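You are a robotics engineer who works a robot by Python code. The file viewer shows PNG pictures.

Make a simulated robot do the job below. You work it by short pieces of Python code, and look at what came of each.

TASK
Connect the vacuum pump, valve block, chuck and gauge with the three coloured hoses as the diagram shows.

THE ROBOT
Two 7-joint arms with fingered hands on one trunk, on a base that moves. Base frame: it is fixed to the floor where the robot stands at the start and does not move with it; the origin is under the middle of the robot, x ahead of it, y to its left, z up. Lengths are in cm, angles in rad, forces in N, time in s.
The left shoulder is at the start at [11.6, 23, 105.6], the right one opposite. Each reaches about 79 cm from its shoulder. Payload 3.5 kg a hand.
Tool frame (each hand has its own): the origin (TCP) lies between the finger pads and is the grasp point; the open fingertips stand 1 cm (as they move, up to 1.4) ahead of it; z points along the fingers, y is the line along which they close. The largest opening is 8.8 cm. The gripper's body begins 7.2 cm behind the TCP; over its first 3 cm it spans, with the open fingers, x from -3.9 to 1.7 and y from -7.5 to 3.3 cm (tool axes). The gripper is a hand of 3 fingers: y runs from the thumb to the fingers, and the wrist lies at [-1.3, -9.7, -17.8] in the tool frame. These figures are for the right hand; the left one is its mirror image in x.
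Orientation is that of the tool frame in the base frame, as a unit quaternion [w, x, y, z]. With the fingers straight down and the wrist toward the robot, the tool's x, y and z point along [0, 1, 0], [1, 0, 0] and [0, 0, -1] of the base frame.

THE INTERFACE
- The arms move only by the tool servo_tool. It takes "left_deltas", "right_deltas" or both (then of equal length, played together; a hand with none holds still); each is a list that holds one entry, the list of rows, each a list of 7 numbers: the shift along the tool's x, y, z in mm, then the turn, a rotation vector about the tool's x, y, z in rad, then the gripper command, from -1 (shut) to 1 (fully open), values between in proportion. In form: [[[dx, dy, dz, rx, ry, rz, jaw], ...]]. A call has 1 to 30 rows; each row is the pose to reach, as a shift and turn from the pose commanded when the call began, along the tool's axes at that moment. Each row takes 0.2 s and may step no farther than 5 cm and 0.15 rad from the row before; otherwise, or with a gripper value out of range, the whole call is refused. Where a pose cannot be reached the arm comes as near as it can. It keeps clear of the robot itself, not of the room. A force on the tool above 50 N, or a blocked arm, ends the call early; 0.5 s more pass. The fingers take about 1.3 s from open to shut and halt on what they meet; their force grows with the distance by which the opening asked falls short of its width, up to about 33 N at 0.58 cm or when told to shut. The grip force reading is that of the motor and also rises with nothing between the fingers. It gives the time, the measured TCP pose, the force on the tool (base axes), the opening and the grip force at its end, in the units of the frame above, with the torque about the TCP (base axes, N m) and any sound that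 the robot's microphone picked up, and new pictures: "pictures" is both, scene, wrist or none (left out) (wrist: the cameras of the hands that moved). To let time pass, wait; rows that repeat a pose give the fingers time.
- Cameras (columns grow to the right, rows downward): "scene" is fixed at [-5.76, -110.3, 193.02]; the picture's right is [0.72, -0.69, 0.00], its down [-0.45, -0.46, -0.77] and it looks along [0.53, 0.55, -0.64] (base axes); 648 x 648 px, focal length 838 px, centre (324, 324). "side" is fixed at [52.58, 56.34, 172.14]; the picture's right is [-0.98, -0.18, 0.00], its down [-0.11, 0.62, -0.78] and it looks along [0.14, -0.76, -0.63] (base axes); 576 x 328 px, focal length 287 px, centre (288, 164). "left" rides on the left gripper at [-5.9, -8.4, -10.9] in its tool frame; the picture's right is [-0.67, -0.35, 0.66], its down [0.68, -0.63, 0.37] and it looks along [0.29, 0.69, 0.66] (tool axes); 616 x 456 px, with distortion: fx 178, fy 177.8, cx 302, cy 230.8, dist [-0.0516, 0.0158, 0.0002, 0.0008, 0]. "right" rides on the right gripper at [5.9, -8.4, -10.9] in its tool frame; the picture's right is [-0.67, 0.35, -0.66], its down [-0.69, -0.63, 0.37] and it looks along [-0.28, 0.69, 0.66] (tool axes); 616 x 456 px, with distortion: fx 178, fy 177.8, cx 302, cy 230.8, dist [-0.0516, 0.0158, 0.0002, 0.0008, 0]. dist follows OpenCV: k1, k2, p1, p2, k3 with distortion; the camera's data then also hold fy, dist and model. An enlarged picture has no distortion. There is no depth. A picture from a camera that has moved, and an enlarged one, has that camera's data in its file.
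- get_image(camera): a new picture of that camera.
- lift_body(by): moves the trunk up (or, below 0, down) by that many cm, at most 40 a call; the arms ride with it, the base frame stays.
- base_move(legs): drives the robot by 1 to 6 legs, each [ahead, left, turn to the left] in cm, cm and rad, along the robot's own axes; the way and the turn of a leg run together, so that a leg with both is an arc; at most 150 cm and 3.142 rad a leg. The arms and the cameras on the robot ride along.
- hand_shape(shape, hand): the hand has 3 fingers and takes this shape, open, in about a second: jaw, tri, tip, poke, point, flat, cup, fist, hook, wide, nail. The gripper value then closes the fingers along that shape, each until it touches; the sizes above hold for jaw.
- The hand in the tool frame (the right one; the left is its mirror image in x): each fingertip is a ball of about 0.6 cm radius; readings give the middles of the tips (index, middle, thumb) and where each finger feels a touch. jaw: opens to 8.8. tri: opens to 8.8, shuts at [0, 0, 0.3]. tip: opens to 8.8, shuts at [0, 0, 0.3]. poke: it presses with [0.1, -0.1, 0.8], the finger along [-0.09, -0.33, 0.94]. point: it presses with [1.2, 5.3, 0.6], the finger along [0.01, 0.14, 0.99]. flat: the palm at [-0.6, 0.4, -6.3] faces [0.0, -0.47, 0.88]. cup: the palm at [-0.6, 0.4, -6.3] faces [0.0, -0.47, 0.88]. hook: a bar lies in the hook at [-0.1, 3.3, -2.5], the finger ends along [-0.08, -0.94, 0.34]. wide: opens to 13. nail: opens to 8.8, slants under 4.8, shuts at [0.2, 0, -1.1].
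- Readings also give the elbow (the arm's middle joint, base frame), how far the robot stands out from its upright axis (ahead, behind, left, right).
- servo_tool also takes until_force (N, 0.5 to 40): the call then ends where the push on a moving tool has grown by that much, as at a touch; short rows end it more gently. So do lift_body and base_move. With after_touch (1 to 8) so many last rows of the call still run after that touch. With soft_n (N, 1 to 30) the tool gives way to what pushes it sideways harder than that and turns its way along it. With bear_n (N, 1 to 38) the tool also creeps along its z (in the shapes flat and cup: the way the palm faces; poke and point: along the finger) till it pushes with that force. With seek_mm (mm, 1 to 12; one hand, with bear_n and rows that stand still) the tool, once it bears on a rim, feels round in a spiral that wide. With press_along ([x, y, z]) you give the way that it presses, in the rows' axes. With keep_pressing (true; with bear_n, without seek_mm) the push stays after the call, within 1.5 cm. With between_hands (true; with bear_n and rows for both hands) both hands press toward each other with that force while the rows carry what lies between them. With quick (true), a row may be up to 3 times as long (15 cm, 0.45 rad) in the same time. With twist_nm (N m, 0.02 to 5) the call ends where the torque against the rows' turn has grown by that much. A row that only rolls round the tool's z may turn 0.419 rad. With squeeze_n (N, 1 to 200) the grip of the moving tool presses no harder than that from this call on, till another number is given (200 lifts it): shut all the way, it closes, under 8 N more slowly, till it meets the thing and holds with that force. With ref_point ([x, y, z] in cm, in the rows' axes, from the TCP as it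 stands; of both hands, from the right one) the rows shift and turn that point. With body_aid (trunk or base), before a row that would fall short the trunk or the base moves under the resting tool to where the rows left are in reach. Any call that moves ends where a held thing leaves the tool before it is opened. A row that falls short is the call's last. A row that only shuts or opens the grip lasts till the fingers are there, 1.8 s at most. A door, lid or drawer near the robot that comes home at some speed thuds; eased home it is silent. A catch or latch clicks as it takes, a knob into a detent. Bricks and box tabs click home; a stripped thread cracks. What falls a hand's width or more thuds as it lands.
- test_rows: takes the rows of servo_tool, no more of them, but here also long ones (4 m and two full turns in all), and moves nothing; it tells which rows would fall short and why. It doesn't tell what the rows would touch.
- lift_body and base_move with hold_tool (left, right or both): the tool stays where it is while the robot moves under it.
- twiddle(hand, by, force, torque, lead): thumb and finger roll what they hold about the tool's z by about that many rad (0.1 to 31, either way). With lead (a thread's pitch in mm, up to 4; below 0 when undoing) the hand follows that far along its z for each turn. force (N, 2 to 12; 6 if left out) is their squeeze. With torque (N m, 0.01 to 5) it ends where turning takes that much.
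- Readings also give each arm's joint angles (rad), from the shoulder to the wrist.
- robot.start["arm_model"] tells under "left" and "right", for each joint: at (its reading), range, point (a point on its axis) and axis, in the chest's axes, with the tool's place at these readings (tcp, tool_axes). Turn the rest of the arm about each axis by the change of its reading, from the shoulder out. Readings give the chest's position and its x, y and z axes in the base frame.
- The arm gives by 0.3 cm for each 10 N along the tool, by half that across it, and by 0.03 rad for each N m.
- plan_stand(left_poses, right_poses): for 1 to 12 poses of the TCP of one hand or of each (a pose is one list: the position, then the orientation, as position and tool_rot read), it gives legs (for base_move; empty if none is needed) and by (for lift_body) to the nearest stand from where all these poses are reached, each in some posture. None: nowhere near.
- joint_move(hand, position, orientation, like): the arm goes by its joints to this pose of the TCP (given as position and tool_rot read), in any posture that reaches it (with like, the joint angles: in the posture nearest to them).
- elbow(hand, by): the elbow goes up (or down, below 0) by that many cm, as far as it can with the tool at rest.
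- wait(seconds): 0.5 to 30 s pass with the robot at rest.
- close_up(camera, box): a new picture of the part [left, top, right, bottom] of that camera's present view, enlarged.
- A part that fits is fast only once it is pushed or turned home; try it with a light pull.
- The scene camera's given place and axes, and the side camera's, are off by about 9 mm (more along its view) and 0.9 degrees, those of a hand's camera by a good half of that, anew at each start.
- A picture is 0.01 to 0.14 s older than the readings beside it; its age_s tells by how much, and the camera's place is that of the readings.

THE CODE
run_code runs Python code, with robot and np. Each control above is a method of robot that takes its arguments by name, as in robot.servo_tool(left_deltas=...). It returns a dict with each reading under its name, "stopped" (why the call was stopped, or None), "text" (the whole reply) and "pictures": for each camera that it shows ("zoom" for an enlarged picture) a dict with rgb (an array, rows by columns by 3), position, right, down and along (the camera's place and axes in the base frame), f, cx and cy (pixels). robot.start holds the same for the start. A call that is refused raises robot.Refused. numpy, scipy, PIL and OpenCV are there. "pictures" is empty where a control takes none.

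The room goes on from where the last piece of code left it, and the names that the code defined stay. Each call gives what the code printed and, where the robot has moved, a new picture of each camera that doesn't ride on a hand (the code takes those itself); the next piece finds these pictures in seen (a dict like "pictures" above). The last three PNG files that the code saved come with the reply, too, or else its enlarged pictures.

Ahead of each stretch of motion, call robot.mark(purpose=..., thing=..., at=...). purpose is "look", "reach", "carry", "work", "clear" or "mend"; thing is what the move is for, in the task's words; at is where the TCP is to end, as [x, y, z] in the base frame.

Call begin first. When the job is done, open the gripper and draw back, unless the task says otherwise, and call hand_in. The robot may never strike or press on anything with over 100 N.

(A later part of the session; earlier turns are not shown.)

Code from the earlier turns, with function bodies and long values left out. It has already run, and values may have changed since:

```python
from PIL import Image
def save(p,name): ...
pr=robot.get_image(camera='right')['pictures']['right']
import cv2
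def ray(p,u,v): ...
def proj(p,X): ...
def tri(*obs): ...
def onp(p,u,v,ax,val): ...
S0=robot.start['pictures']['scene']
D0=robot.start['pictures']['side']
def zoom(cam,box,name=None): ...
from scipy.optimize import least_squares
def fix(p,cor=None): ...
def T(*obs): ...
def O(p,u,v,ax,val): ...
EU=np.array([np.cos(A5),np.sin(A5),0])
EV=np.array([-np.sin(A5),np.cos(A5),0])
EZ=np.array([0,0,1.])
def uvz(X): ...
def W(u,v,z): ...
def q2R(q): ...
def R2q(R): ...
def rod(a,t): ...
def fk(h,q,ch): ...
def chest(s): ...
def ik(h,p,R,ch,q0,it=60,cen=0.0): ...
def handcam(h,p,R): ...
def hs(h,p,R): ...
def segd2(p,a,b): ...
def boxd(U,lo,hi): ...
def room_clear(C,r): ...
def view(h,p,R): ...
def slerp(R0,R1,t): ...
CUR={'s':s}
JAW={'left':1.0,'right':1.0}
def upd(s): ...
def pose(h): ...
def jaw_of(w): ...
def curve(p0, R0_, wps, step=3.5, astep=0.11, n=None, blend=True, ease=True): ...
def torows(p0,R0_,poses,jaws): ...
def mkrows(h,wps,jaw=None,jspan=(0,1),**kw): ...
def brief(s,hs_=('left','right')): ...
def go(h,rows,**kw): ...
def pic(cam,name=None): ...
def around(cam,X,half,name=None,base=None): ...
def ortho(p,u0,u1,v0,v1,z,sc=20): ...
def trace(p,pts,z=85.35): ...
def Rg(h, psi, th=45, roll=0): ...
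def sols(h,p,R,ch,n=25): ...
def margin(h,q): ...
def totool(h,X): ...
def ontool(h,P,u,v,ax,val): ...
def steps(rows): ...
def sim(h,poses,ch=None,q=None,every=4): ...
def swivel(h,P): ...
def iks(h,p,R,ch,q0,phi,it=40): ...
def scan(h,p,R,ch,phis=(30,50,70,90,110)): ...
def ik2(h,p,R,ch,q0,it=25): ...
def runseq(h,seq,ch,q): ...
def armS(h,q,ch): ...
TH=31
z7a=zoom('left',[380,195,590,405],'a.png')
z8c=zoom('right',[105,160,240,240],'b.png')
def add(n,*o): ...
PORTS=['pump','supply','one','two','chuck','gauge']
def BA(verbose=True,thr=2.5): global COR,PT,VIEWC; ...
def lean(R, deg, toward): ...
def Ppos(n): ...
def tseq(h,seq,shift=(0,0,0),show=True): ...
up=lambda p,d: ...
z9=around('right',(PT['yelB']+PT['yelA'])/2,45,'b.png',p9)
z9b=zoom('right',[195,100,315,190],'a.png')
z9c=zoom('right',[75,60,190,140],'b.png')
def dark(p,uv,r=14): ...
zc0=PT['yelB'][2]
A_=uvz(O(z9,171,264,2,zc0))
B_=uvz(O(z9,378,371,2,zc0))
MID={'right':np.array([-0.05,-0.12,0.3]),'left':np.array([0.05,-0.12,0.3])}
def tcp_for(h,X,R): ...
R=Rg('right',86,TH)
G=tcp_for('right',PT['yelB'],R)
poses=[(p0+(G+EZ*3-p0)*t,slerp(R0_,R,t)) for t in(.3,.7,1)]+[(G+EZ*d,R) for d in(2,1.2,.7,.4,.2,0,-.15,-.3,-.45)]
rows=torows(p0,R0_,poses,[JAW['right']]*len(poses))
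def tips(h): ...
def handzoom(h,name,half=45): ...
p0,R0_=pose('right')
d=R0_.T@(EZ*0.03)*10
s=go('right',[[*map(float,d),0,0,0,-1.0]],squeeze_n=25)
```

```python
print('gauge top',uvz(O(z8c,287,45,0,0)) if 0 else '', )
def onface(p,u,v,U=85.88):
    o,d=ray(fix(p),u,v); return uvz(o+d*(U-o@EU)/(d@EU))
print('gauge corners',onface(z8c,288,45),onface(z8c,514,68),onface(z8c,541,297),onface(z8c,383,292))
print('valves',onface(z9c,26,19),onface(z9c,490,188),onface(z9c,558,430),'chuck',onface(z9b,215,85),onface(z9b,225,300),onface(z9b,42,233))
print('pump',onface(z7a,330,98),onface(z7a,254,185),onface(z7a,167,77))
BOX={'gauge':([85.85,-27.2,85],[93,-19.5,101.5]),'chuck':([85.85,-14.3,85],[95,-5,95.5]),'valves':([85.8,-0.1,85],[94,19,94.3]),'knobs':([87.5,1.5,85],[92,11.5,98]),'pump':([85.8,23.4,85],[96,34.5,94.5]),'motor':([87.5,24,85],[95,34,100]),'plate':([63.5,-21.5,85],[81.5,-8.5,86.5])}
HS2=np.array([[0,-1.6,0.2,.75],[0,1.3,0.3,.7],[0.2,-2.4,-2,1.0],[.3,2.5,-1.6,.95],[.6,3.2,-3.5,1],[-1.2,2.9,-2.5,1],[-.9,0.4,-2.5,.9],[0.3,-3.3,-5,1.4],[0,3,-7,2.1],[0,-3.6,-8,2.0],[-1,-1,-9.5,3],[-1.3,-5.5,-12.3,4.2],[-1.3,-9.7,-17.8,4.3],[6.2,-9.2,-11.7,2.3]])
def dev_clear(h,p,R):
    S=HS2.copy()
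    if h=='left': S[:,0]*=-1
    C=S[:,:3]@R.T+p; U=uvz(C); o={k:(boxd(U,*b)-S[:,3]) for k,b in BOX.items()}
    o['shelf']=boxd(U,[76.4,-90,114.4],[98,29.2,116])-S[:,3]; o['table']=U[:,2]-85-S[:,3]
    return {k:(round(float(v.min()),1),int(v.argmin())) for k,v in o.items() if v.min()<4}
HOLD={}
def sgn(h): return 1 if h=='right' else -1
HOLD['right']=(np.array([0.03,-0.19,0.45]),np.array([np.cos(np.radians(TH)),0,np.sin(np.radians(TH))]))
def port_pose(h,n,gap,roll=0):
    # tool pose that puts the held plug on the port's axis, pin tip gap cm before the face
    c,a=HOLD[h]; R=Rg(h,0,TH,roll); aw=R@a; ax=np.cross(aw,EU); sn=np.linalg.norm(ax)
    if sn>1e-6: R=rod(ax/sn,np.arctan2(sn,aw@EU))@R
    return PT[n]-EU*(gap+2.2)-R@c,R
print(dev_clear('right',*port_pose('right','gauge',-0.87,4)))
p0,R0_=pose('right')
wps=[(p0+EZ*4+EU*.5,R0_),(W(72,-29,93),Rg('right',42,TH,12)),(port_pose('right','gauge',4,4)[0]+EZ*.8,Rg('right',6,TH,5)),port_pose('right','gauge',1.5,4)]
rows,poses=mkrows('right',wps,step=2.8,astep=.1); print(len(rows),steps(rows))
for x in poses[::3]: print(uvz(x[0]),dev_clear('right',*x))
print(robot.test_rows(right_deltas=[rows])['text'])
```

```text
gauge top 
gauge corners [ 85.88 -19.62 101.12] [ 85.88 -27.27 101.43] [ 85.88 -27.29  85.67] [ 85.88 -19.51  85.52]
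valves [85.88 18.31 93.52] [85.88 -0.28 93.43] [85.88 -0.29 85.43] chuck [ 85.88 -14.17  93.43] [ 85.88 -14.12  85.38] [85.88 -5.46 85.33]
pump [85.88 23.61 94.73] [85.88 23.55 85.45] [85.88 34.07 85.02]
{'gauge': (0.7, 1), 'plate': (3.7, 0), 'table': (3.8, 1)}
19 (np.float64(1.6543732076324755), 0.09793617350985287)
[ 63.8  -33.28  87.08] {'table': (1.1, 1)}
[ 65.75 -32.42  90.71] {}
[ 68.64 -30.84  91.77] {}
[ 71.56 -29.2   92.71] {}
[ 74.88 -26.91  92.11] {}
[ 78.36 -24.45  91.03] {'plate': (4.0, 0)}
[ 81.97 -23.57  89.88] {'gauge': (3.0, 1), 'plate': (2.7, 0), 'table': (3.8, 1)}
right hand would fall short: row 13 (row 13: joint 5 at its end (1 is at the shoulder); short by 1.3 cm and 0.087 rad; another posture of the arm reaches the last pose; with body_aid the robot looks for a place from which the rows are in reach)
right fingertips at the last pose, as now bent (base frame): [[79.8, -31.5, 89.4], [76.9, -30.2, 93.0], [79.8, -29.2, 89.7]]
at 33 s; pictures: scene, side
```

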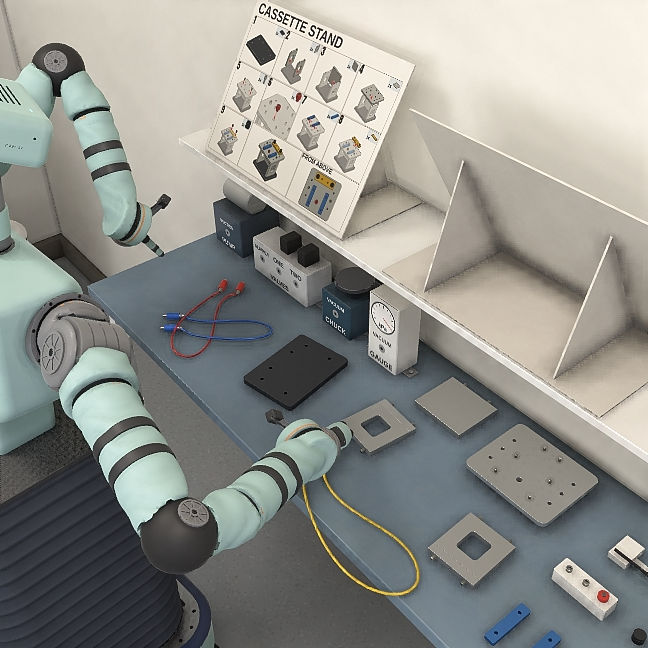

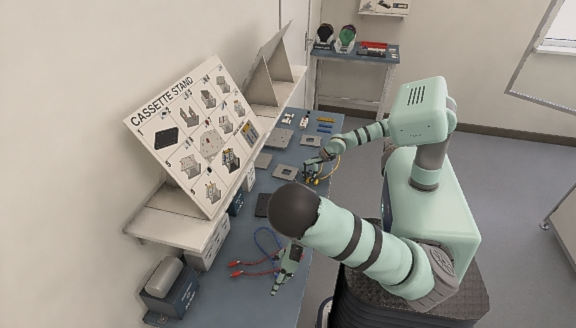

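```python
def camclear(h,p,R):
    S=HS2[-4:].copy()
    if h=='left': S[:,0]*=-1
    U=uvz(S[:,:3]@R.T+p); return {k:round(float((boxd(U,*b)-S[:,3]).min()),1) for k,b in list(BOX.items())+[('shelf',([76.4,-90,114.4],[98,29.2,116]))] if (boxd(U,*b)-S[:,3]).min()<5}
def check(h,rows): return ' | '.join(l for l in robot.test_rows(**{h+'_deltas':[rows]})['text'].split('\n') if 'fingertips' not in l)
for rm,r1,r2 in((20,14,8),(25,18,12),(28,22,18)):
    wps=[(p0+EZ*4+EU*.5,R0_),(W(72,-29,93),Rg('right',42,TH,rm)),(port_pose('right','gauge',4,r1)[0]+EZ*.8,Rg('right',6,TH,r1)),port_pose('right','gauge',1.5,r2)]
    rows,poses=mkrows('right',wps,step=2.8,astep=.1); print(rm,r1,r2,len(rows),camclear('right',*port_pose('right','gauge',-0.87,r2)),check('right',rows)[:200])
```

```text
20 14 8 20 {'gauge': 2.4, 'shelf': 4.7} every row is in reach
25 18 12 21 {'gauge': 2.1, 'shelf': 4.3} every row is in reach
28 22 18 21 {'gauge': 2.1, 'shelf': 3.8} every row is in reach
at 33 s; pictures: scene, side
```

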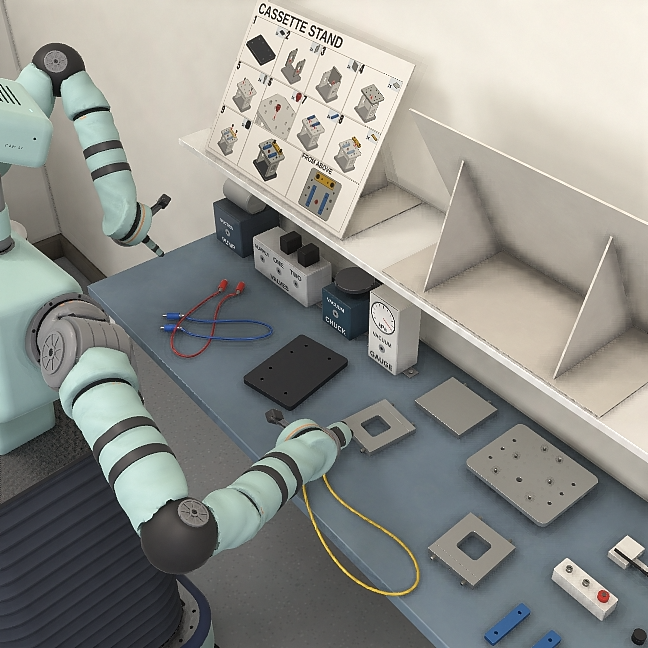

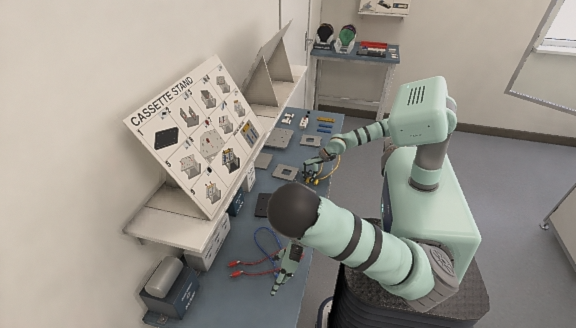

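```python
rm,r1,ROLL=22,15,10
wps=[(p0+EZ*4+EU*.5,R0_),(W(72,-29,93),Rg('right',42,TH,rm)),(port_pose('right','gauge',4,r1)[0]+EZ*.8,Rg('right',6,TH,r1)),port_pose('right','gauge',1.5,ROLL)]
rows,poses=mkrows('right',wps,step=2.8,astep=.11); t=check('right',rows); print(t)
if 'every row' in t:
    robot.mark(purpose='carry',thing='yellow hose plug to the gauge port',at=[float(x) for x in port_pose('right','gauge',-0.87,ROLL)[0]])
    s=go('right',rows); print(s['right_fingertips'])
    p,R=pose('right'); b=dict(handcam('right',p,R),rgb=pr['rgb'])
    z12=around('right',PT['gauge']-EU*2.3,48,'a.png',b)
    z13=around('scene',PT['gauge']-EU*2.3,54,'b.png',dict(S0))
```

```text
every row is in reach
t 36.7 stopped stopped in row 16 (right hand): the held thing left the tool; the commanded pose is now the measured one
right [73.08, -32.57, 91.51] uvz [ 75.64 -26.08  91.51] F [0.1, 0.4, 0.8] T [0.02, -0.03, 0.02] open 0.0 grip 16.2 q [0.623, 1.346, -0.7, 2.162, -2.868, 1.618, -1.134] el [42.36, -51.79, 111.98]
    right joints allow a turn about the tool's z of: [4.887, -0.175]
    heard: thud
    stopped in row 16 (right hand): the held thing left the tool; the commanded pose is now the measured one
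[[0.17, -0.22, 0.19], [-0.64, -0.31, -4.05], [-0.61, -0.02, -0.02]]
at 37 s; pictures: scene, side, a.png, b.png
```

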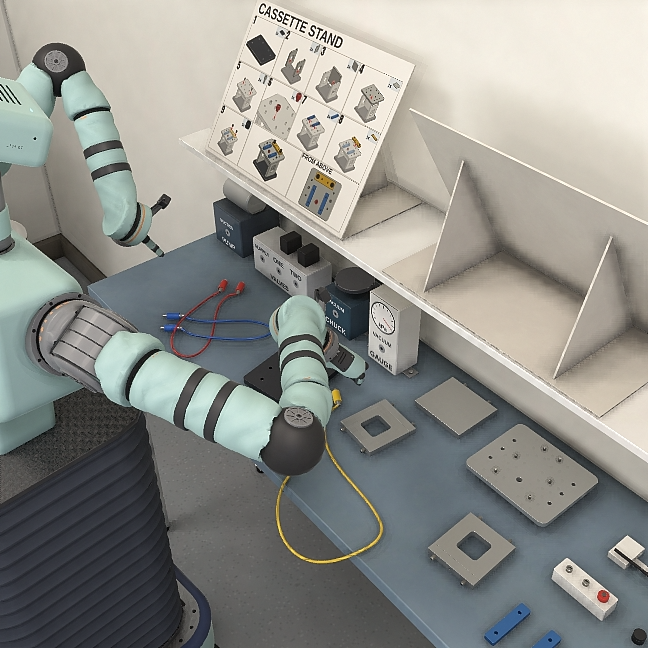

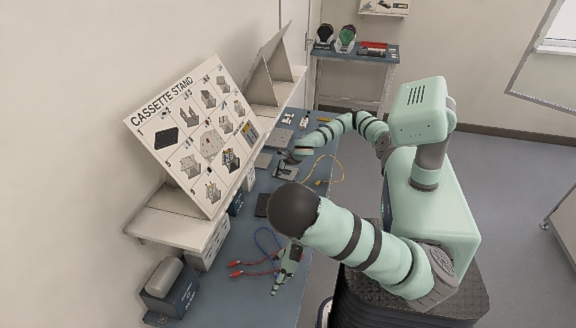

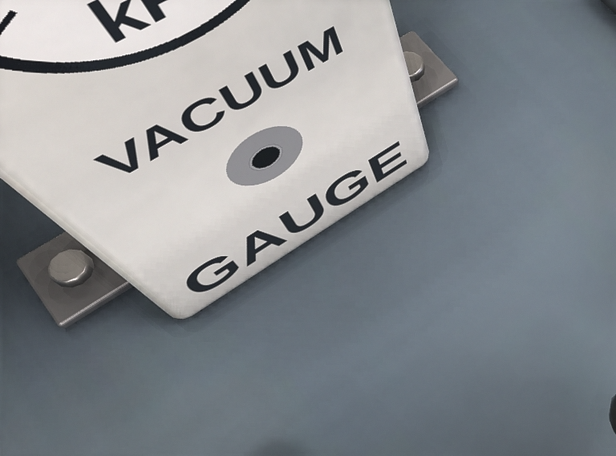

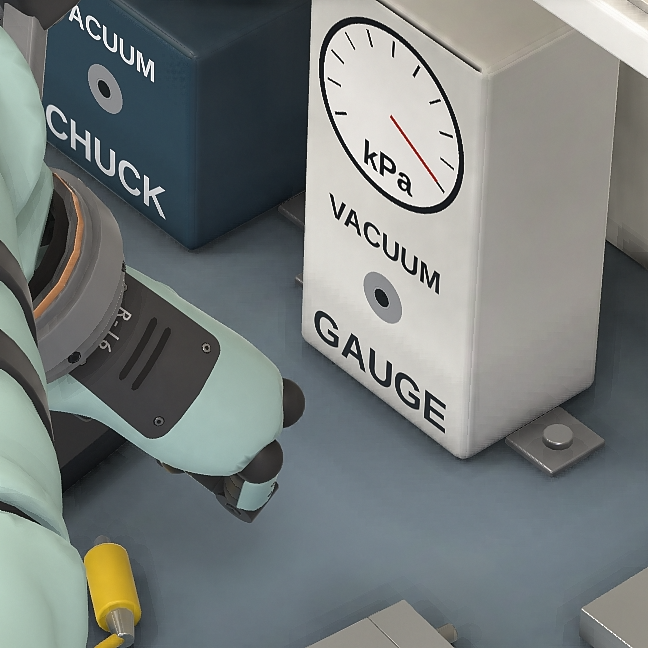

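```python
p14=pic('right','a.png'); z14=zoom('side',[265,135,365,195],'b.png'); z15=zoom('scene',[240,370,440,570],'c.png')
add('gauge',(z12,*dark(z12,(265,157),25)[:2]),(z13,*dark(z13,(381,297),18)[:2])); add('chuck',(z13,*dark(z13,(104,89),18)[:2]))
print(proj(fix(z12),PT['gauge']),proj(fix(z13),PT['gauge']))
```

```text
[268.03 164.63] [382.24 296.05]
at 37 s; pictures: a.png, b.png, c.png
```

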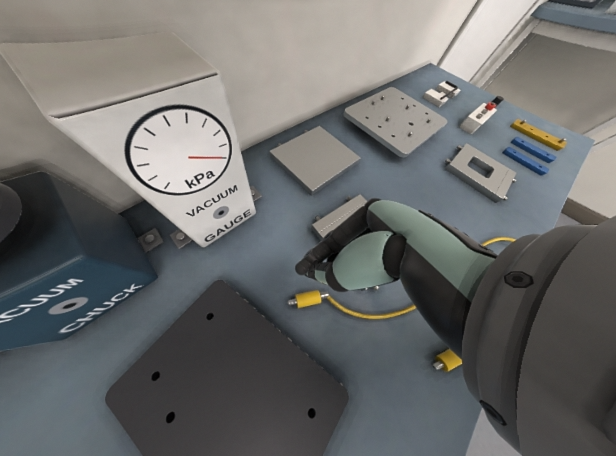

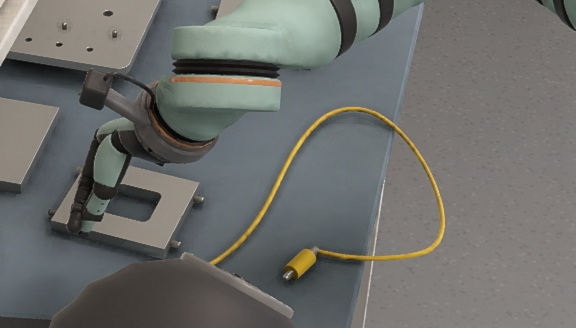

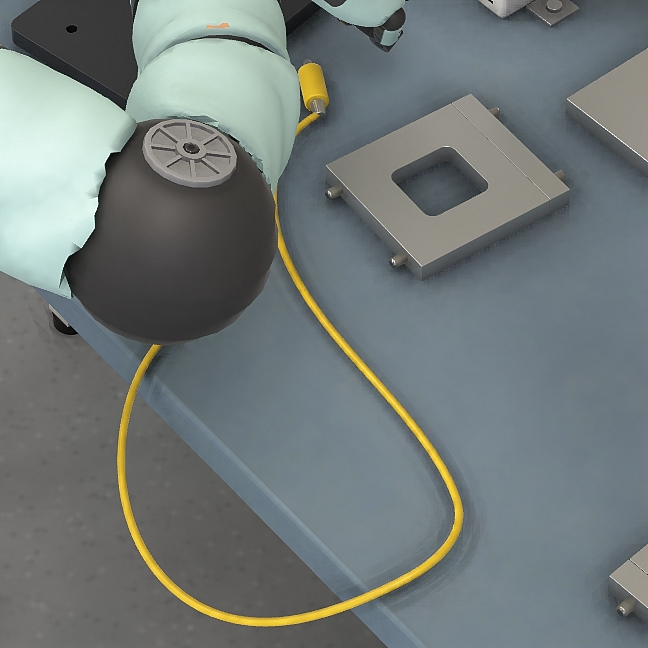

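```python
z16=zoom('right',[275,270,355,330],'a.png'); z17=zoom('right',[405,325,485,385],'b.png')
def colmask(im,col):
    hsv=cv2.cvtColor(np.ascontiguousarray(im),cv2.COLOR_RGB2HSV).astype(int); H,S_,V=hsv[...,0],hsv[...,1],hsv[...,2]
    if col=='yel': return (H>15)&(H<35)&(S_>120)&(V>70)
    if col=='red': return ((H<9)|(H>170))&(S_>120)&(V>50)
    if col=='blue': return (H>103)&(H<125)&(S_>135)&(V>65)
TT=np.linspace(0,2*np.pi,36,endpoint=False)
def projN(q,X):
    d=X-q['position']; w=d@q['along']; return np.stack([q['f']*(d@q['right'])/w+q['cx'],q.get('fy',q['f'])*(d@q['down'])/w+q['cy']],-1)
def ring(c,a,s,r):
    e1=np.cross(a,[0.1,0.2,1]); e1/=np.linalg.norm(e1); e2=np.cross(a,e1); return c+a*s+r*(np.cos(TT)[:,None]*e1+np.sin(TT)[:,None]*e2)
RB,LB=0.72,1.31
def hull(q,c,a,s0=-LB,s1=LB,r0=RB,r1=RB): return cv2.convexHull(projN(q,np.vstack([ring(c,a,s0,r0),ring(c,a,s1,r1)])).astype(np.float32))
def overlay(p,c,a,name,pts=(),im=None):
    q=fix(p); im=np.ascontiguousarray(p['rgb']).copy() if im is None else im
    for H in(hull(q,c,a),hull(q,c,a,LB,2.2,.29,.22),hull(q,c,a,-2.33,-LB,.3,.45)): cv2.polylines(im,[np.round((H-.5)*8).astype(np.int32)],True,(0,255,0),1,cv2.LINE_AA,3)
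    for X in pts: cv2.drawMarker(im,tuple(np.round(projN(q,np.array(X))-.5).astype(int).tolist()),(255,0,255),cv2.MARKER_CROSS,9,1)
    if name: Image.fromarray(im).save(name)
    return im
def edges(p,col,c,a):
    m=colmask(p['rgb'],col).astype(np.uint8); q=fix(p); rpx=q['f']*RB/((c-q['position'])@q['along'])
    k=max(3,int(rpx*.8))|1; m2=cv2.morphologyEx(m,cv2.MORPH_OPEN,cv2.getStructuringElement(cv2.MORPH_ELLIPSE,(k,k))); m=m&cv2.dilate(m2,np.ones((k//2|1,k//2|1),np.uint8))
    n,lab,stt,cen=cv2.connectedComponentsWithStats(m); u=projN(q,c); j=1+np.argmin(np.linalg.norm(cen[1:]-u,axis=1)+1e4*(stt[1:,4]<rpx*rpx*.5))
    cs,_=cv2.findContours((lab==j).astype(np.uint8),cv2.RETR_EXTERNAL,cv2.CHAIN_APPROX_NONE); C=max(cs,key=len)[:,0,:]+.5
    return C[::max(1,len(C)//90)]
def sdist(H,C): return np.array([cv2.pointPolygonTest(H,(float(x),float(y)),True) for x,y in C])-.5
def axis(psi,pit=0): return (np.cos(psi)*EU+np.sin(psi)*EV)*np.cos(pit)+EZ*np.sin(pit)
ZP=85.72
def fit_flat(ps,col,c,psi,name=None,z=None):
    z=z or ZP; E=[edges(p,col,c,axis(np.radians(psi))) for p in ps]; Q=[fix(p) for p in ps]; u=uvz(c)
    def r(x):
        o=np.concatenate([sdist(hull(q,W(x[0],x[1],z),axis(x[2])),C) for q,C in zip(Q,E)]); return np.where(o>0,np.log1p(np.maximum(o,0)/1.5)*1.5,o)
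    x=np.array([u[0],u[1],np.radians(psi)])
    for fs in(8,1.5): x=least_squares(r,x,loss='cauchy',f_scale=fs,diff_step=None,x_scale=[.1,.1,.05],jac=lambda x:np.stack([(r(x+d)-r(x-d))/(2*d.sum()) for d in np.diag([.01,.01,.005])],1)).x
    c=W(x[0],x[1],z); 
    if name: overlay(ps[0],c,axis(x[2]),name)
    print('fit',col,uvz(c),'psi',round(np.degrees(x[2]),1),'med res',round(float(np.median(np.abs(r(x)))),2)); return c,np.degrees(x[2])
for n in('yelA','yelB'): PT[n+'0']=PT[n]
BA(False)
cB,psB=fit_flat([z16],'yel',O(p14,309,299,2,ZP),55,'a.png')
cA,psA=fit_flat([z17],'yel',O(p14,450,360,2,ZP),60,'b.png')
print({n:uvz(PT[n]) for n in PORTS})
```

```text
fit yel [ 73.58 -25.25  85.72] psi 59.7 med res 1.9
fit yel [ 59.01 -32.46  85.72] psi 66.9 med res 2.46
{'pump': array([85.86, 28.95, 89.51]), 'supply': array([85.83, 15.34, 89.51]), 'one': array([85.89,  9.36, 89.51]), 'two': array([85.92,  3.36, 89.51]), 'chuck': array([85.92, -9.69, 89.52]), 'gauge': array([ 85.99, -23.46,  89.52])}
at 37 s; pictures: a.png, b.png
```

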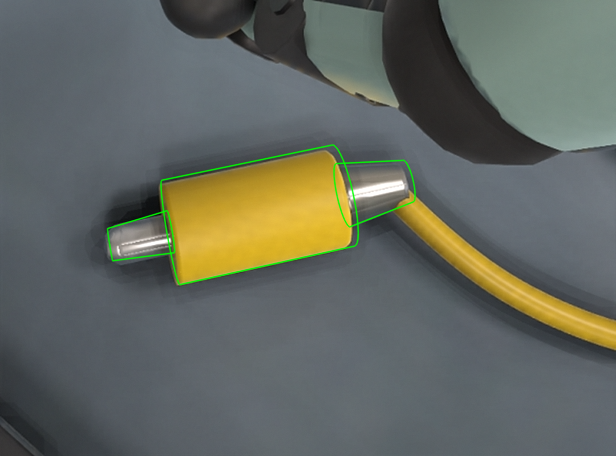

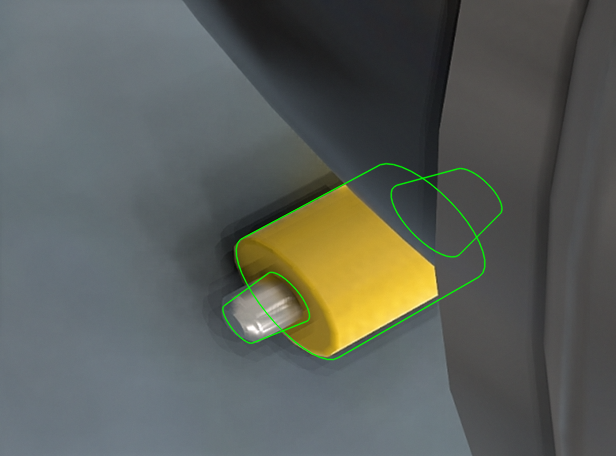

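```python
RB,LB=0.69,1.29
def hull(q,c,a,s0=None,s1=None,r0=None,r1=None):
    if s0 is None: s0,s1,r0,r1=-LB,LB,RB,RB
    return cv2.convexHull(projN(q,np.vstack([ring(c,a,s0,r0),ring(c,a,s1,r1)])).astype(np.float32))
cB,psB=fit_flat([z16],'yel',cB,psB)
robot.mark(purpose='mend',thing='dropped yellow hose plug',at=[float(x) for x in cB])
s=upd(robot.hand_shape(shape='nail',hand='right')); JAW['right']=1.0; print(s['right_fingertips'],s['right_opening'])
R=Rg('right',psB,22); PREB=cB+EZ*3.5-R@np.array([0.2,0,-1.1])
rows,poses=mkrows('right',[(PREB,R)],jaw=jaw_of(2.6),jspan=(0,.8),step=2.8,astep=.1); t=check('right',rows); print(len(rows),t)
if 'every row' in t:
    s=go('right',rows); print(s['right_fingertips'])
    z18=handzoom('right','a.png',55); z19=around('side',PREB,22,'b.png',dict(D0)); z20=around('scene',PREB,54,'c.png',dict(S0))
```

```text
fit yel [ 73.58 -25.19  85.72] psi 59.7 med res 0.51
[[-0.01, 4.4, 0.45], [-0.64, -0.31, -4.05], [-0.07, -4.42, 0.27]] 7.85
10 right hand would fall short: row 6, 7, 8, 9, 10 (row 6: joint 5 at its end (1 is at the shoulder); short by 0.6 cm and 0.087 rad; another posture of the arm reaches the last pose; with body_aid the robot looks for a place from which the rows are in reach)
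at 38 s; pictures: scene, side
```

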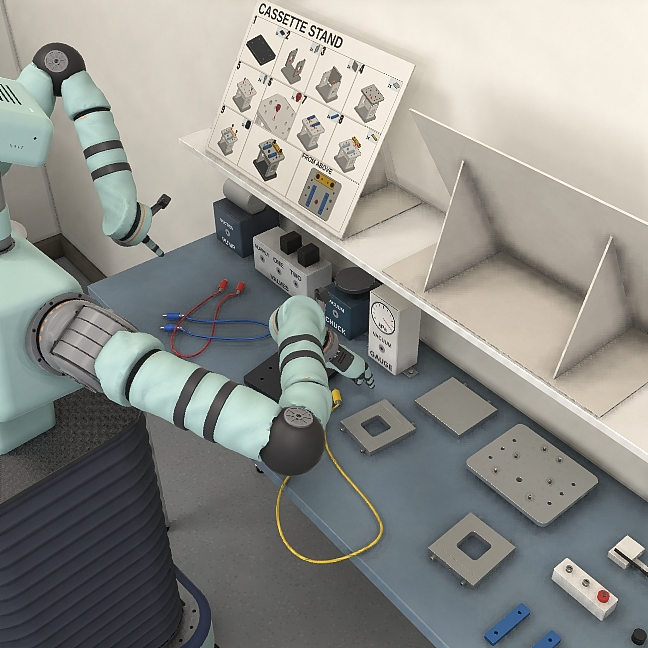

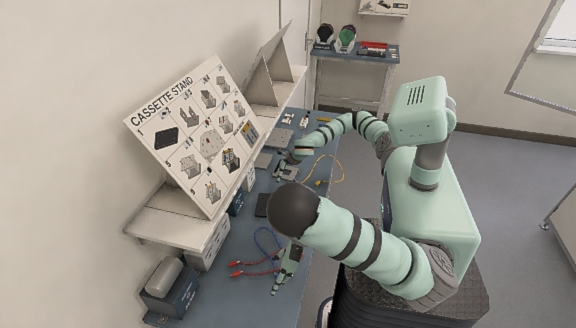

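```python
c0=chest(CUR['s']); print(c0[0],CUR['s']['right_joint angles'])
def tab(h,p,R,ch,phis=(40,60,80,100,120,140),sgs=(1,-1)):
    o=scan(h,p,R,ch,phis)
    for sg in sgs: print('     ',' '.join('%d:[%.1f %.1f %.1f|%.1f %.1f %.1f|z%d]'%(ph,*q[[0,1,2]],*q[4:],fk(h,q,ch)[2][3][2]) for (ph,s_),q in o.items() if s_==sg))
for dy in(0,8,16):
    chx=(c0[0]+[0,dy,0],c0[1]); print('dy',dy)
    print('  pick'); tab('right',cB,Rg('right',60,22),chx,(50,75,100,125))
    print('  gauge'); tab('right',Ppos('gauge'),Rg('right',0,22,10),chx,(50,75,100,125))
```

```text
[ 26.23  -0.46 117.23] [0.621, 1.346, -0.698, 2.164, -2.868, 1.618, -1.136]
dy 0
  pick
      50:[0.1 0.8 -0.1|3.0 1.6 -2.3|z94] 75:[0.2 1.1 -0.4|-3.1 1.4 -1.9|z103] 100:[0.6 1.4 -1.0|-3.1 1.2 -1.4|z112] 125:[1.5 1.4 -2.0|3.1 1.0 -0.9|z121]
      50:[0.1 0.8 -0.1|0.8 -1.6 1.7|z94] 75:[0.2 1.1 -0.4|0.8 -1.4 2.0|z103] 100:[0.6 1.4 -1.0|0.7 -1.2 2.4|z112] 125:[1.4 1.4 -2.0|0.5 -1.0 2.8|z121]
  gauge
      50:[0.8 0.7 -0.5|2.4 2.5 -1.9|z99] 75:[1.0 0.9 -0.9|3.0 2.2 -1.4|z107] 100:[1.3 1.0 -1.4|-2.8 1.9 -0.9|z115] 125:[1.7 1.0 -2.0|-2.4 1.5 -0.6|z123]
      50:[0.8 0.7 -0.5|1.3 -2.5 -3.0|z99] 75:[1.0 0.9 -0.9|1.5 -2.2 -2.9|z107] 100:[1.3 1.0 -1.4|1.6 -1.9 -2.9|z115] 125:[1.7 1.0 -2.0|1.6 -1.5 -2.9|z123]
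dy 8
  pick
      50:[0.0 0.8 0.1|-3.0 1.4 -2.5|z95] 75:[0.0 1.1 -0.2|-2.9 1.2 -2.1|z103] 100:[0.3 1.5 -0.6|-2.9 0.9 -1.6|z112] 125:[1.2 1.6 -1.8|-3.1 0.7 -1.0|z121]
      50:[0.0 0.8 0.1|0.9 -1.4 1.4|z95] 75:[0.0 1.1 -0.2|0.9 -1.2 1.7|z103] 100:[0.3 1.5 -0.6|0.8 -0.9 2.0|z112] 125:[1.2 1.6 -1.8|0.5 -0.7 2.5|z121]
  gauge
      50:[0.7 0.8 -0.3|2.6 2.3 -1.9|z100] 75:[0.9 1.0 -0.7|3.1 2.1 -1.4|z107] 100:[1.2 1.2 -1.3|-2.7 1.7 -1.0|z115] 125:[1.7 1.2 -2.0|-2.4 1.4 -0.7|z123]
      50:[0.7 0.8 -0.3|1.1 -2.3 2.9|z100] 75:[0.9 1.0 -0.7|1.3 -2.1 3.1|z107] 100:[1.2 1.2 -1.3|1.5 -1.7 -3.1|z115] 125:[1.7 1.2 -2.0|1.5 -1.4 -3.1|z123]
dy 16
  pick
      50:[0.0 0.8 0.3|-2.8 1.3 -2.7|z96] 75:[-0.1 1.1 0.0|-2.6 1.0 -2.3|z103] 100:[0.0 1.5 -0.3|-2.5 0.7 -1.9|z112] 125:[0.8 1.7 -1.4|-2.8 0.5 -1.2|z120]
      50:[0.0 0.8 0.3|1.1 -1.3 1.1|z96] 75:[-0.1 1.1 0.0|1.1 -1.0 1.3|z103] 100:[0.0 1.5 -0.3|1.0 -0.7 1.6|z112] 125:[0.8 1.7 -1.4|0.6 -0.5 2.2|z120]
  gauge
      50:[0.6 0.8 -0.2|2.8 2.1 -1.9|z100] 75:[0.8 1.1 -0.6|-3.1 1.9 -1.5|z107] 100:[1.1 1.3 -1.2|-2.7 1.6 -1.2|z115] 125:[1.6 1.3 -1.9|-2.3 1.2 -0.9|z122]
      50:[0.6 0.8 -0.2|1.0 -2.1 2.7|z100] 75:[0.8 1.1 -0.6|1.2 -1.9 2.8|z107] 100:[1.1 1.3 -1.2|1.4 -1.6 2.9|z115] 125:[1.6 1.3 -1.9|1.5 -1.2 3.0|z122]
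at 38 s; pictures: none, as the robot has not moved
```

```python
robot.mark(purpose='mend',thing='dropped yellow hose plug',at=[float(x) for x in cB])
s=upd(robot.base_move(legs=[[1.0,16,0]],hold_tool='right')); brief(s); print(s['robot x, y, heading'])
rows,poses=mkrows('right',[(PREB,R)],jaw=jaw_of(2.6),jspan=(0,.8),step=2.8,astep=.1); t=check('right',rows); print(len(rows),t)
if 'every row' in t:
    s=go('right',rows); print(s['right_fingertips'])
    z18=handzoom('right','a.png',55); z19=around('side',PREB,22,'b.png',dict(D0)); z20=around('scene',PREB,54,'c.png',dict(S0))
```

```text
t 41.7 stopped None
left [64.28, 32.72, 100.02] uvz [ 61.18  38.2  100.02] F [-0.1, 0.5, 0.9] T [-0.01, -0.02, 0.01] open 8.78 grip 0.1 q [2.262, 0.625, -2.086, 2.3, 2.211, -1.845, -1.869] el [57.92, 40.78, 136.37]
right [73.33, -32.18, 91.5] uvz [ 75.86 -25.67  91.5 ] F [-0.3, -0.5, -0.7] T [-0.01, 0.02, -0.04] open 8.73 grip 0.2 q [0.237, 1.665, -0.463, 1.894, -2.37, 0.988, -1.26] el [36.29, -38.52, 118.96]
[26.78, 15.34, 0.008]
10 every row is in reach
t 44.1 stopped None
right [71.44, -31.26, 88.19] uvz [ 73.89 -24.91  88.19] F [0.5, -0.6, 0.2] T [0.01, 0.0, 0.02] open 2.5 grip 0.1 q [0.122, 1.7, -0.539, 1.925, -2.587, 0.574, -1.55] el [35.03, -38.59, 119.57]
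    right joints allow a turn about the tool's z of: [6.109, -3.491]
[[0.18, 1.53, -1.24], [-0.64, -0.31, -4.05], [0.02, -1.81, -1.23]]
at 44 s; pictures: scene, side, a.png, b.png, c.png
```

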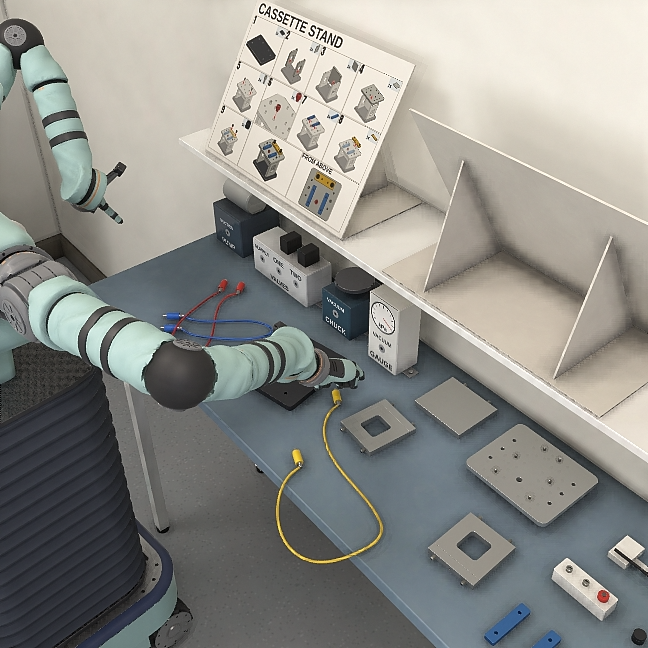

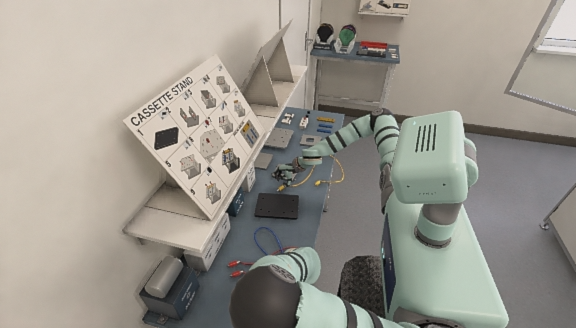

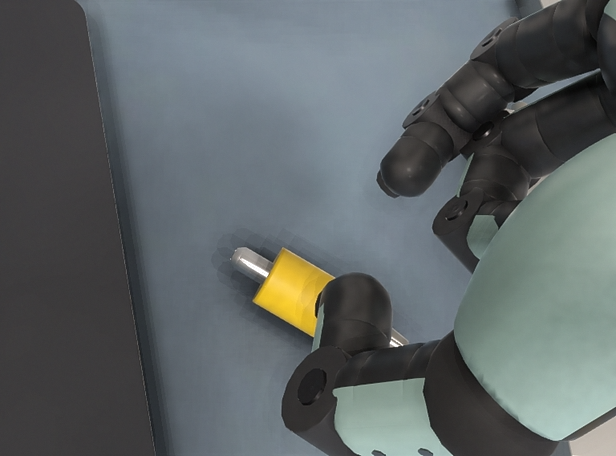

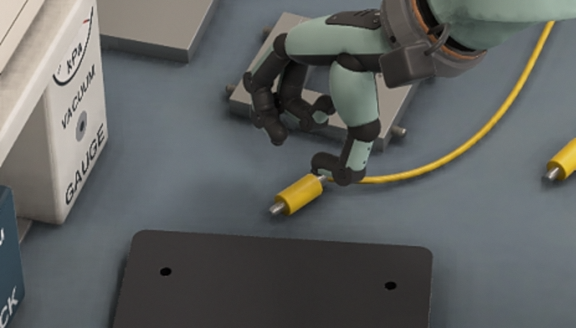

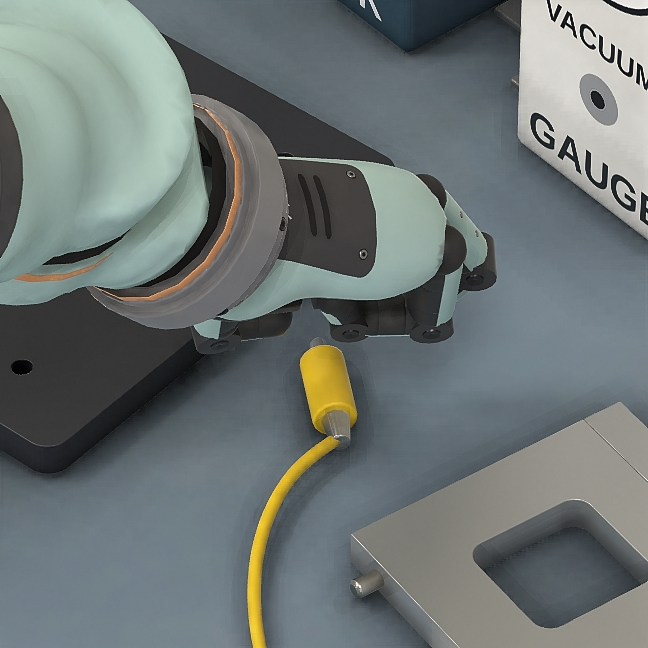

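```python
cB,psB=fit_flat([z18],'yel',cB,psB,'b.png')
robot.mark(purpose='mend',thing='dropped yellow hose plug',at=[float(x) for x in cB])
s=upd(robot.hand_shape(shape='tip',hand='right')); JAW['right']=1.0; print(s['right_fingertips'],s['right_opening'])
TH=30; MID={'right':np.array([0.0,-0.15,0.37]),'left':np.array([0.0,-0.15,0.37])}
def descent(h,c,psi,th,pre=(),top=2.2,end=-.35):
    R=Rg(h,psi,th); G=tcp_for(h,c,R); return R,G,[(G+EZ*d,R) for d in(1.4,.8,.45,.25,.1,0,-.12,-.24,end)]
R,G,dn=descent('right',cB,psB,TH)
p0,R0_=pose('right'); OPEN=jaw_of(2.6)
poses=[(p0+(G+EZ*2.2-p0)*t,slerp(R0_,R,t)) for t in(.2,.4,.6,.8,1)]+dn
js=[.6,.25,-.1,OPEN,OPEN]+[OPEN]*len(dn)
rows=torows(p0,R0_,poses,js); t=check('right',rows); print(t)
if 'every row' in t:
    s=go('right',rows,until_force=2.5); print(s['right_fingertips']); print(tips('right'))
    z21=handzoom('right','a.png')
```

```text
fit yel [ 73.35 -25.1   85.72] psi 59.5 med res 0.48
[[-0.05, 4.92, 0.14], [-0.64, -0.31, -4.05], [0.22, -4.75, 0.24]] 8.23
every row is in reach
t 48.1 stopped stopped in row 13 (right hand): the force on the tool changed by as much as was asked; the commanded pose now lies on the row's line, as far along as the tool got
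right [70.82, -31.74, 86.13] uvz [ 73.32 -25.45  86.13] F [-0.5, -0.1, 0.6] T [0.01, 0.0, -0.04] open 2.52 grip 0.1 q [-0.059, 1.611, -0.405, 1.857, -2.642, 0.393, -1.431] el [33.16, -38.68, 116.74]
    right_touch: [-, -, [-0.59, -2.15, 0.93]]
    right joints allow a turn about the tool's z of: [6.109, -3.491]
    stopped in row 13 (right hand): the force on the tool changed by as much as was asked; the commanded pose now lies on the row's line, as far along as the tool got
[[-0.09, 1.83, 0.3], [-0.64, -0.31, -4.05], [0.0, -1.9, 0.19]]
[[ 74.93 -26.31  85.83]
 [ 71.75 -27.49  89.33]
 [ 71.73 -24.41  85.96]]
at 48 s; pictures: scene, side, b.png, a.png
```

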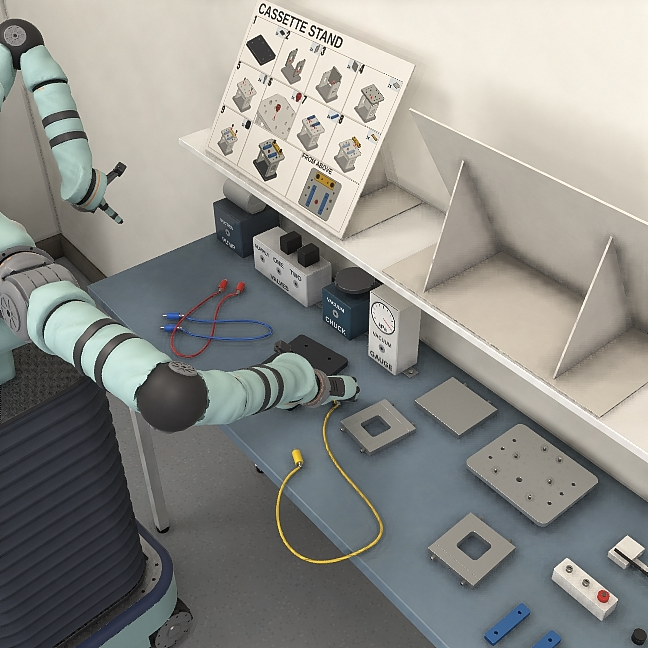

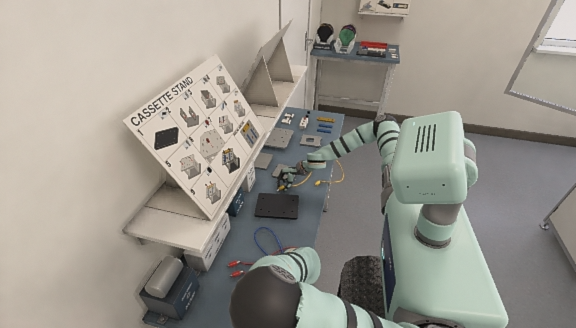

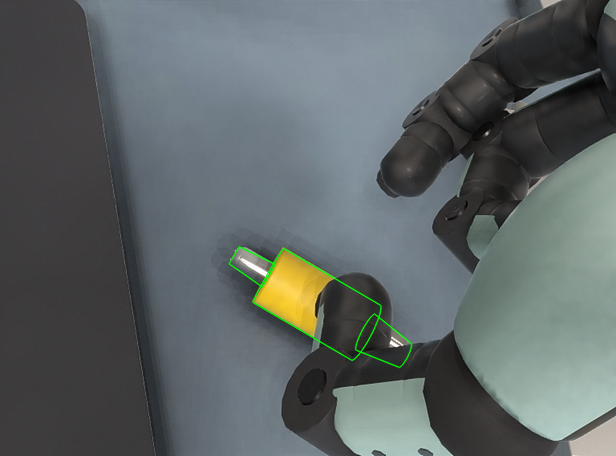

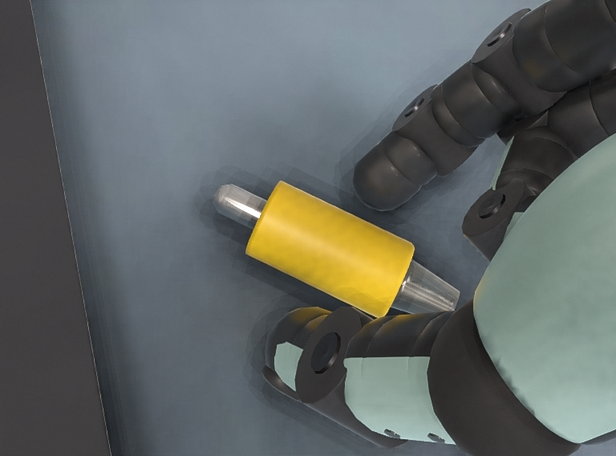

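```python
def touch(h):
    for l in CUR['s']['text'].split('\n'):
        if l.startswith(h+'_touch'): return eval(l.split(':',1)[1].replace('-,','None,').replace('-]','None]'))
p0,R0_=pose('right'); d=R0_.T@(-EZ*0.1)*10
s=go('right',[[*map(float,d),0,0,0,-1.0]],squeeze_n=7); print(s['right_fingertips']); print(tips('right'))
z22=handzoom('right','a.png')
p0,R0_=pose('right')
robot.mark(purpose='carry',thing='yellow hose plug to the gauge port',at=[float(x) for x in Ppos('gauge')])
s=go('right',torows(p0,R0_,[(p0+EZ*d,R0_) for d in(.3,.9,1.5)],[-1]*3)); print(s['right_fingertips'])
z23=handzoom('right','b.png')
```

```text
t 48.8 stopped None
right [70.83, -31.73, 85.94] uvz [ 73.33 -25.44  85.94] F [-1.4, -0.2, 1.9] T [0.05, 0.01, -0.01] open 1.5 grip 0.1 q [-0.061, 1.607, -0.403, 1.857, -2.644, 0.393, -1.431] el [33.18, -38.77, 116.57]
    right_touch: [-, -, [-0.41, -1.5, 1.04]]
    right joints allow a turn about the tool's z of: [6.109, -3.316]
[[-0.02, 1.31, 0.28], [-0.64, -0.31, -4.05], [0.09, -1.36, 0.33]]
[[ 74.52 -25.99  85.69]
 [ 71.76 -27.48  89.14]
 [ 72.28 -24.54  85.69]]
t 49.9 stopped None
right [70.65, -31.76, 87.58] uvz [ 73.15 -25.48  87.58] F [0.6, -0.1, 0.1] T [-0.03, 0.0, 0.0] open 1.16 grip 2.8 q [-0.094, 1.662, -0.368, 1.883, -2.623, 0.386, -1.401] el [33.11, -38.58, 118.25]
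    right_touch: [[0.06, 0.71, 0.3], -, [-0.05, -0.65, 0.28]]
    right joints allow a turn about the tool's z of: [6.109, -3.491]
[[-0.07, 1.13, 0.31], [-0.75, -0.23, -4.42], [-0.06, -1.17, 0.3]]
at 50 s; pictures: scene, side, a.png, b.png
```

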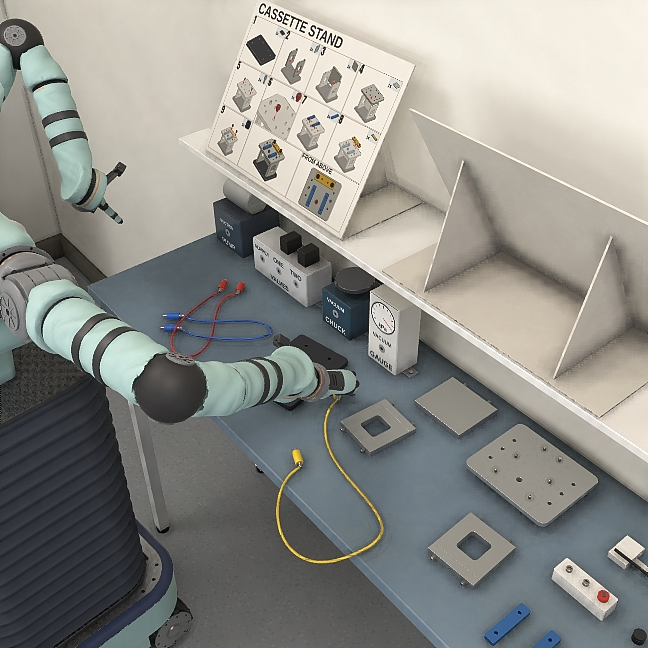

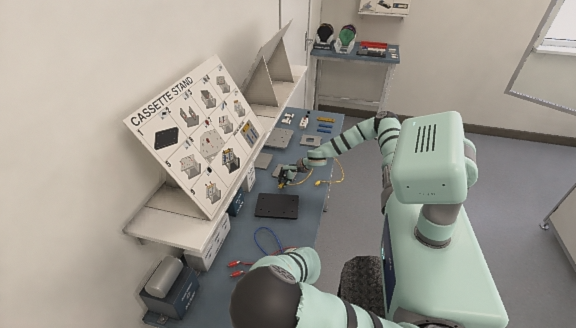

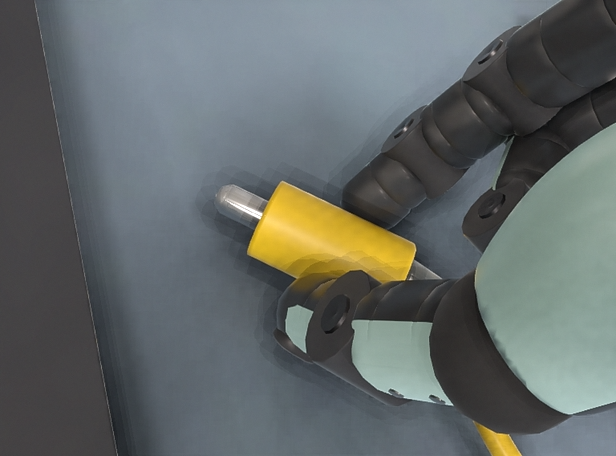

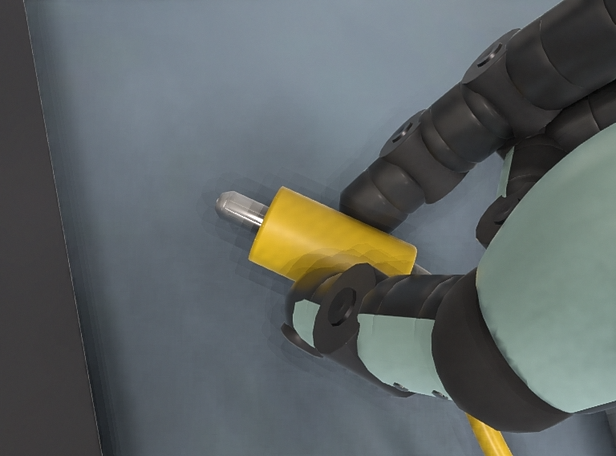

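```python
def fit_hand(h,ps,col,c0,a0,name=None,sig=(.4,.08,.1,4,12),verbose=True):
    # c0,a0: prior centre and axis in the tool frame
    p,R=pose(h); ey=np.array([0,1.,0]); ey=ey-a0*(a0@ey); ey/=np.linalg.norm(ey); ew=np.cross(a0,ey)*sgn(h)
    def model(x):
        a=a0+ey*np.tan(np.radians(x[3]))+ew*np.tan(np.radians(x[4])); return c0+x[0]*a0+x[1]*ey+x[2]*ew,a/np.linalg.norm(a)
    E=[edges(q,col,p+R@c0,R@a0) for q in ps]; Q=[fix(q) for q in ps]; sg=np.array(sig,float)
    def rr(x):
        c,a=model(x); o=np.concatenate([sdist(hull(q,p+R@c,R@a),C) for q,C in zip(Q,E)]); return np.where(o>0,np.log1p(np.maximum(o,0)/1.5)*1.5,o)
    x=np.zeros(5); st_=np.array([.01,.01,.01,.3,.3])
    for fs in(10,4,1.2):
        def r(x):
            o=rr(x); return np.r_[np.sign(o)*fs*np.sqrt(np.log1p((o/fs)**2))/2.0,x/sg]
        x=least_squares(r,x,x_scale=st_*10,jac=lambda x:np.stack([(r(x+d)-r(x-d))/(2*d.sum()) for d in np.diag(st_)],1),max_nfev=30).x
    c,a=model(x)
    if name: overlay(ps[0],p+R@c,R@a,name)
    if verbose: print('in hand: d(ax,y,w,yaw,pitch)',x,'c',c,'a',a,'tilt',round(np.degrees(np.arctan2(a[2],a[0]*sgn(h))),1),'med res',round(float(np.median(np.abs(rr(x)))),2))
    return c,a
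def contact_mid(h):
    t=touch(h); return (np.array(t[0])+np.array(t[2]))/2
a0=np.array([np.cos(np.radians(TH)),0,np.sin(np.radians(TH))])
c,a=fit_hand('right',[z23],'yel',contact_mid('right'),a0,'b.png',sig=(.4,.1,.1,3,4))
HOLD['right']=(c,a)
p0,R0_=pose('right'); ROLL=8
wps=[(port_pose('right','gauge',5,ROLL)[0]+EZ*.3-EV*.6,Rg('right',18,TH,ROLL+3)),port_pose('right','gauge',1.3,ROLL)]
rows,poses=mkrows('right',wps,step=2.5,astep=.115); t=check('right',rows); print(len(rows),t,camclear('right',*port_pose('right','gauge',-.87,ROLL)))
if 'every row' in t:
    s=go('right',rows); print(s['right_fingertips'])
    p,R=pose('right'); b=dict(handcam('right',p,R),rgb=pr['rgb'])
    z24=around('right',PT['gauge']-EU*2.3,48,'a.png',b)
    z25=around('scene',PT['gauge']-EU*2.3,54,'c.png',dict(S0))
```

```text
in hand: d(ax,y,w,yaw,pitch) [ 0.23 -0.02  0.12  0.78  1.85] c [0.14 0.01 0.51] a [0.85 0.01 0.53] tilt 31.8 med res 0.83
12 every row is in reach {'gauge': 2.7}
t 52.9 stopped None
right [79.83, -30.56, 89.76] uvz [ 82.19 -23.49  89.76] F [0.0, 0.1, -0.9] T [0.02, 0.0, -0.04] open 1.17 grip 2.7 q [0.993, 1.421, -1.216, 1.792, -2.861, 1.527, -0.833] el [46.36, -35.11, 116.52]
    right_touch: [[-0.06, 0.66, 0.35], -, [0.14, -0.63, 0.35]]
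    right joints allow a turn about the tool's z of: [4.887, 0.0]
    heard: thud, thud
[[-0.07, 1.13, 0.31], [-0.77, -0.31, -4.62], [0.1, -1.11, 0.19]]
at 55 s; pictures: scene, side, b.png, a.png, c.png
```

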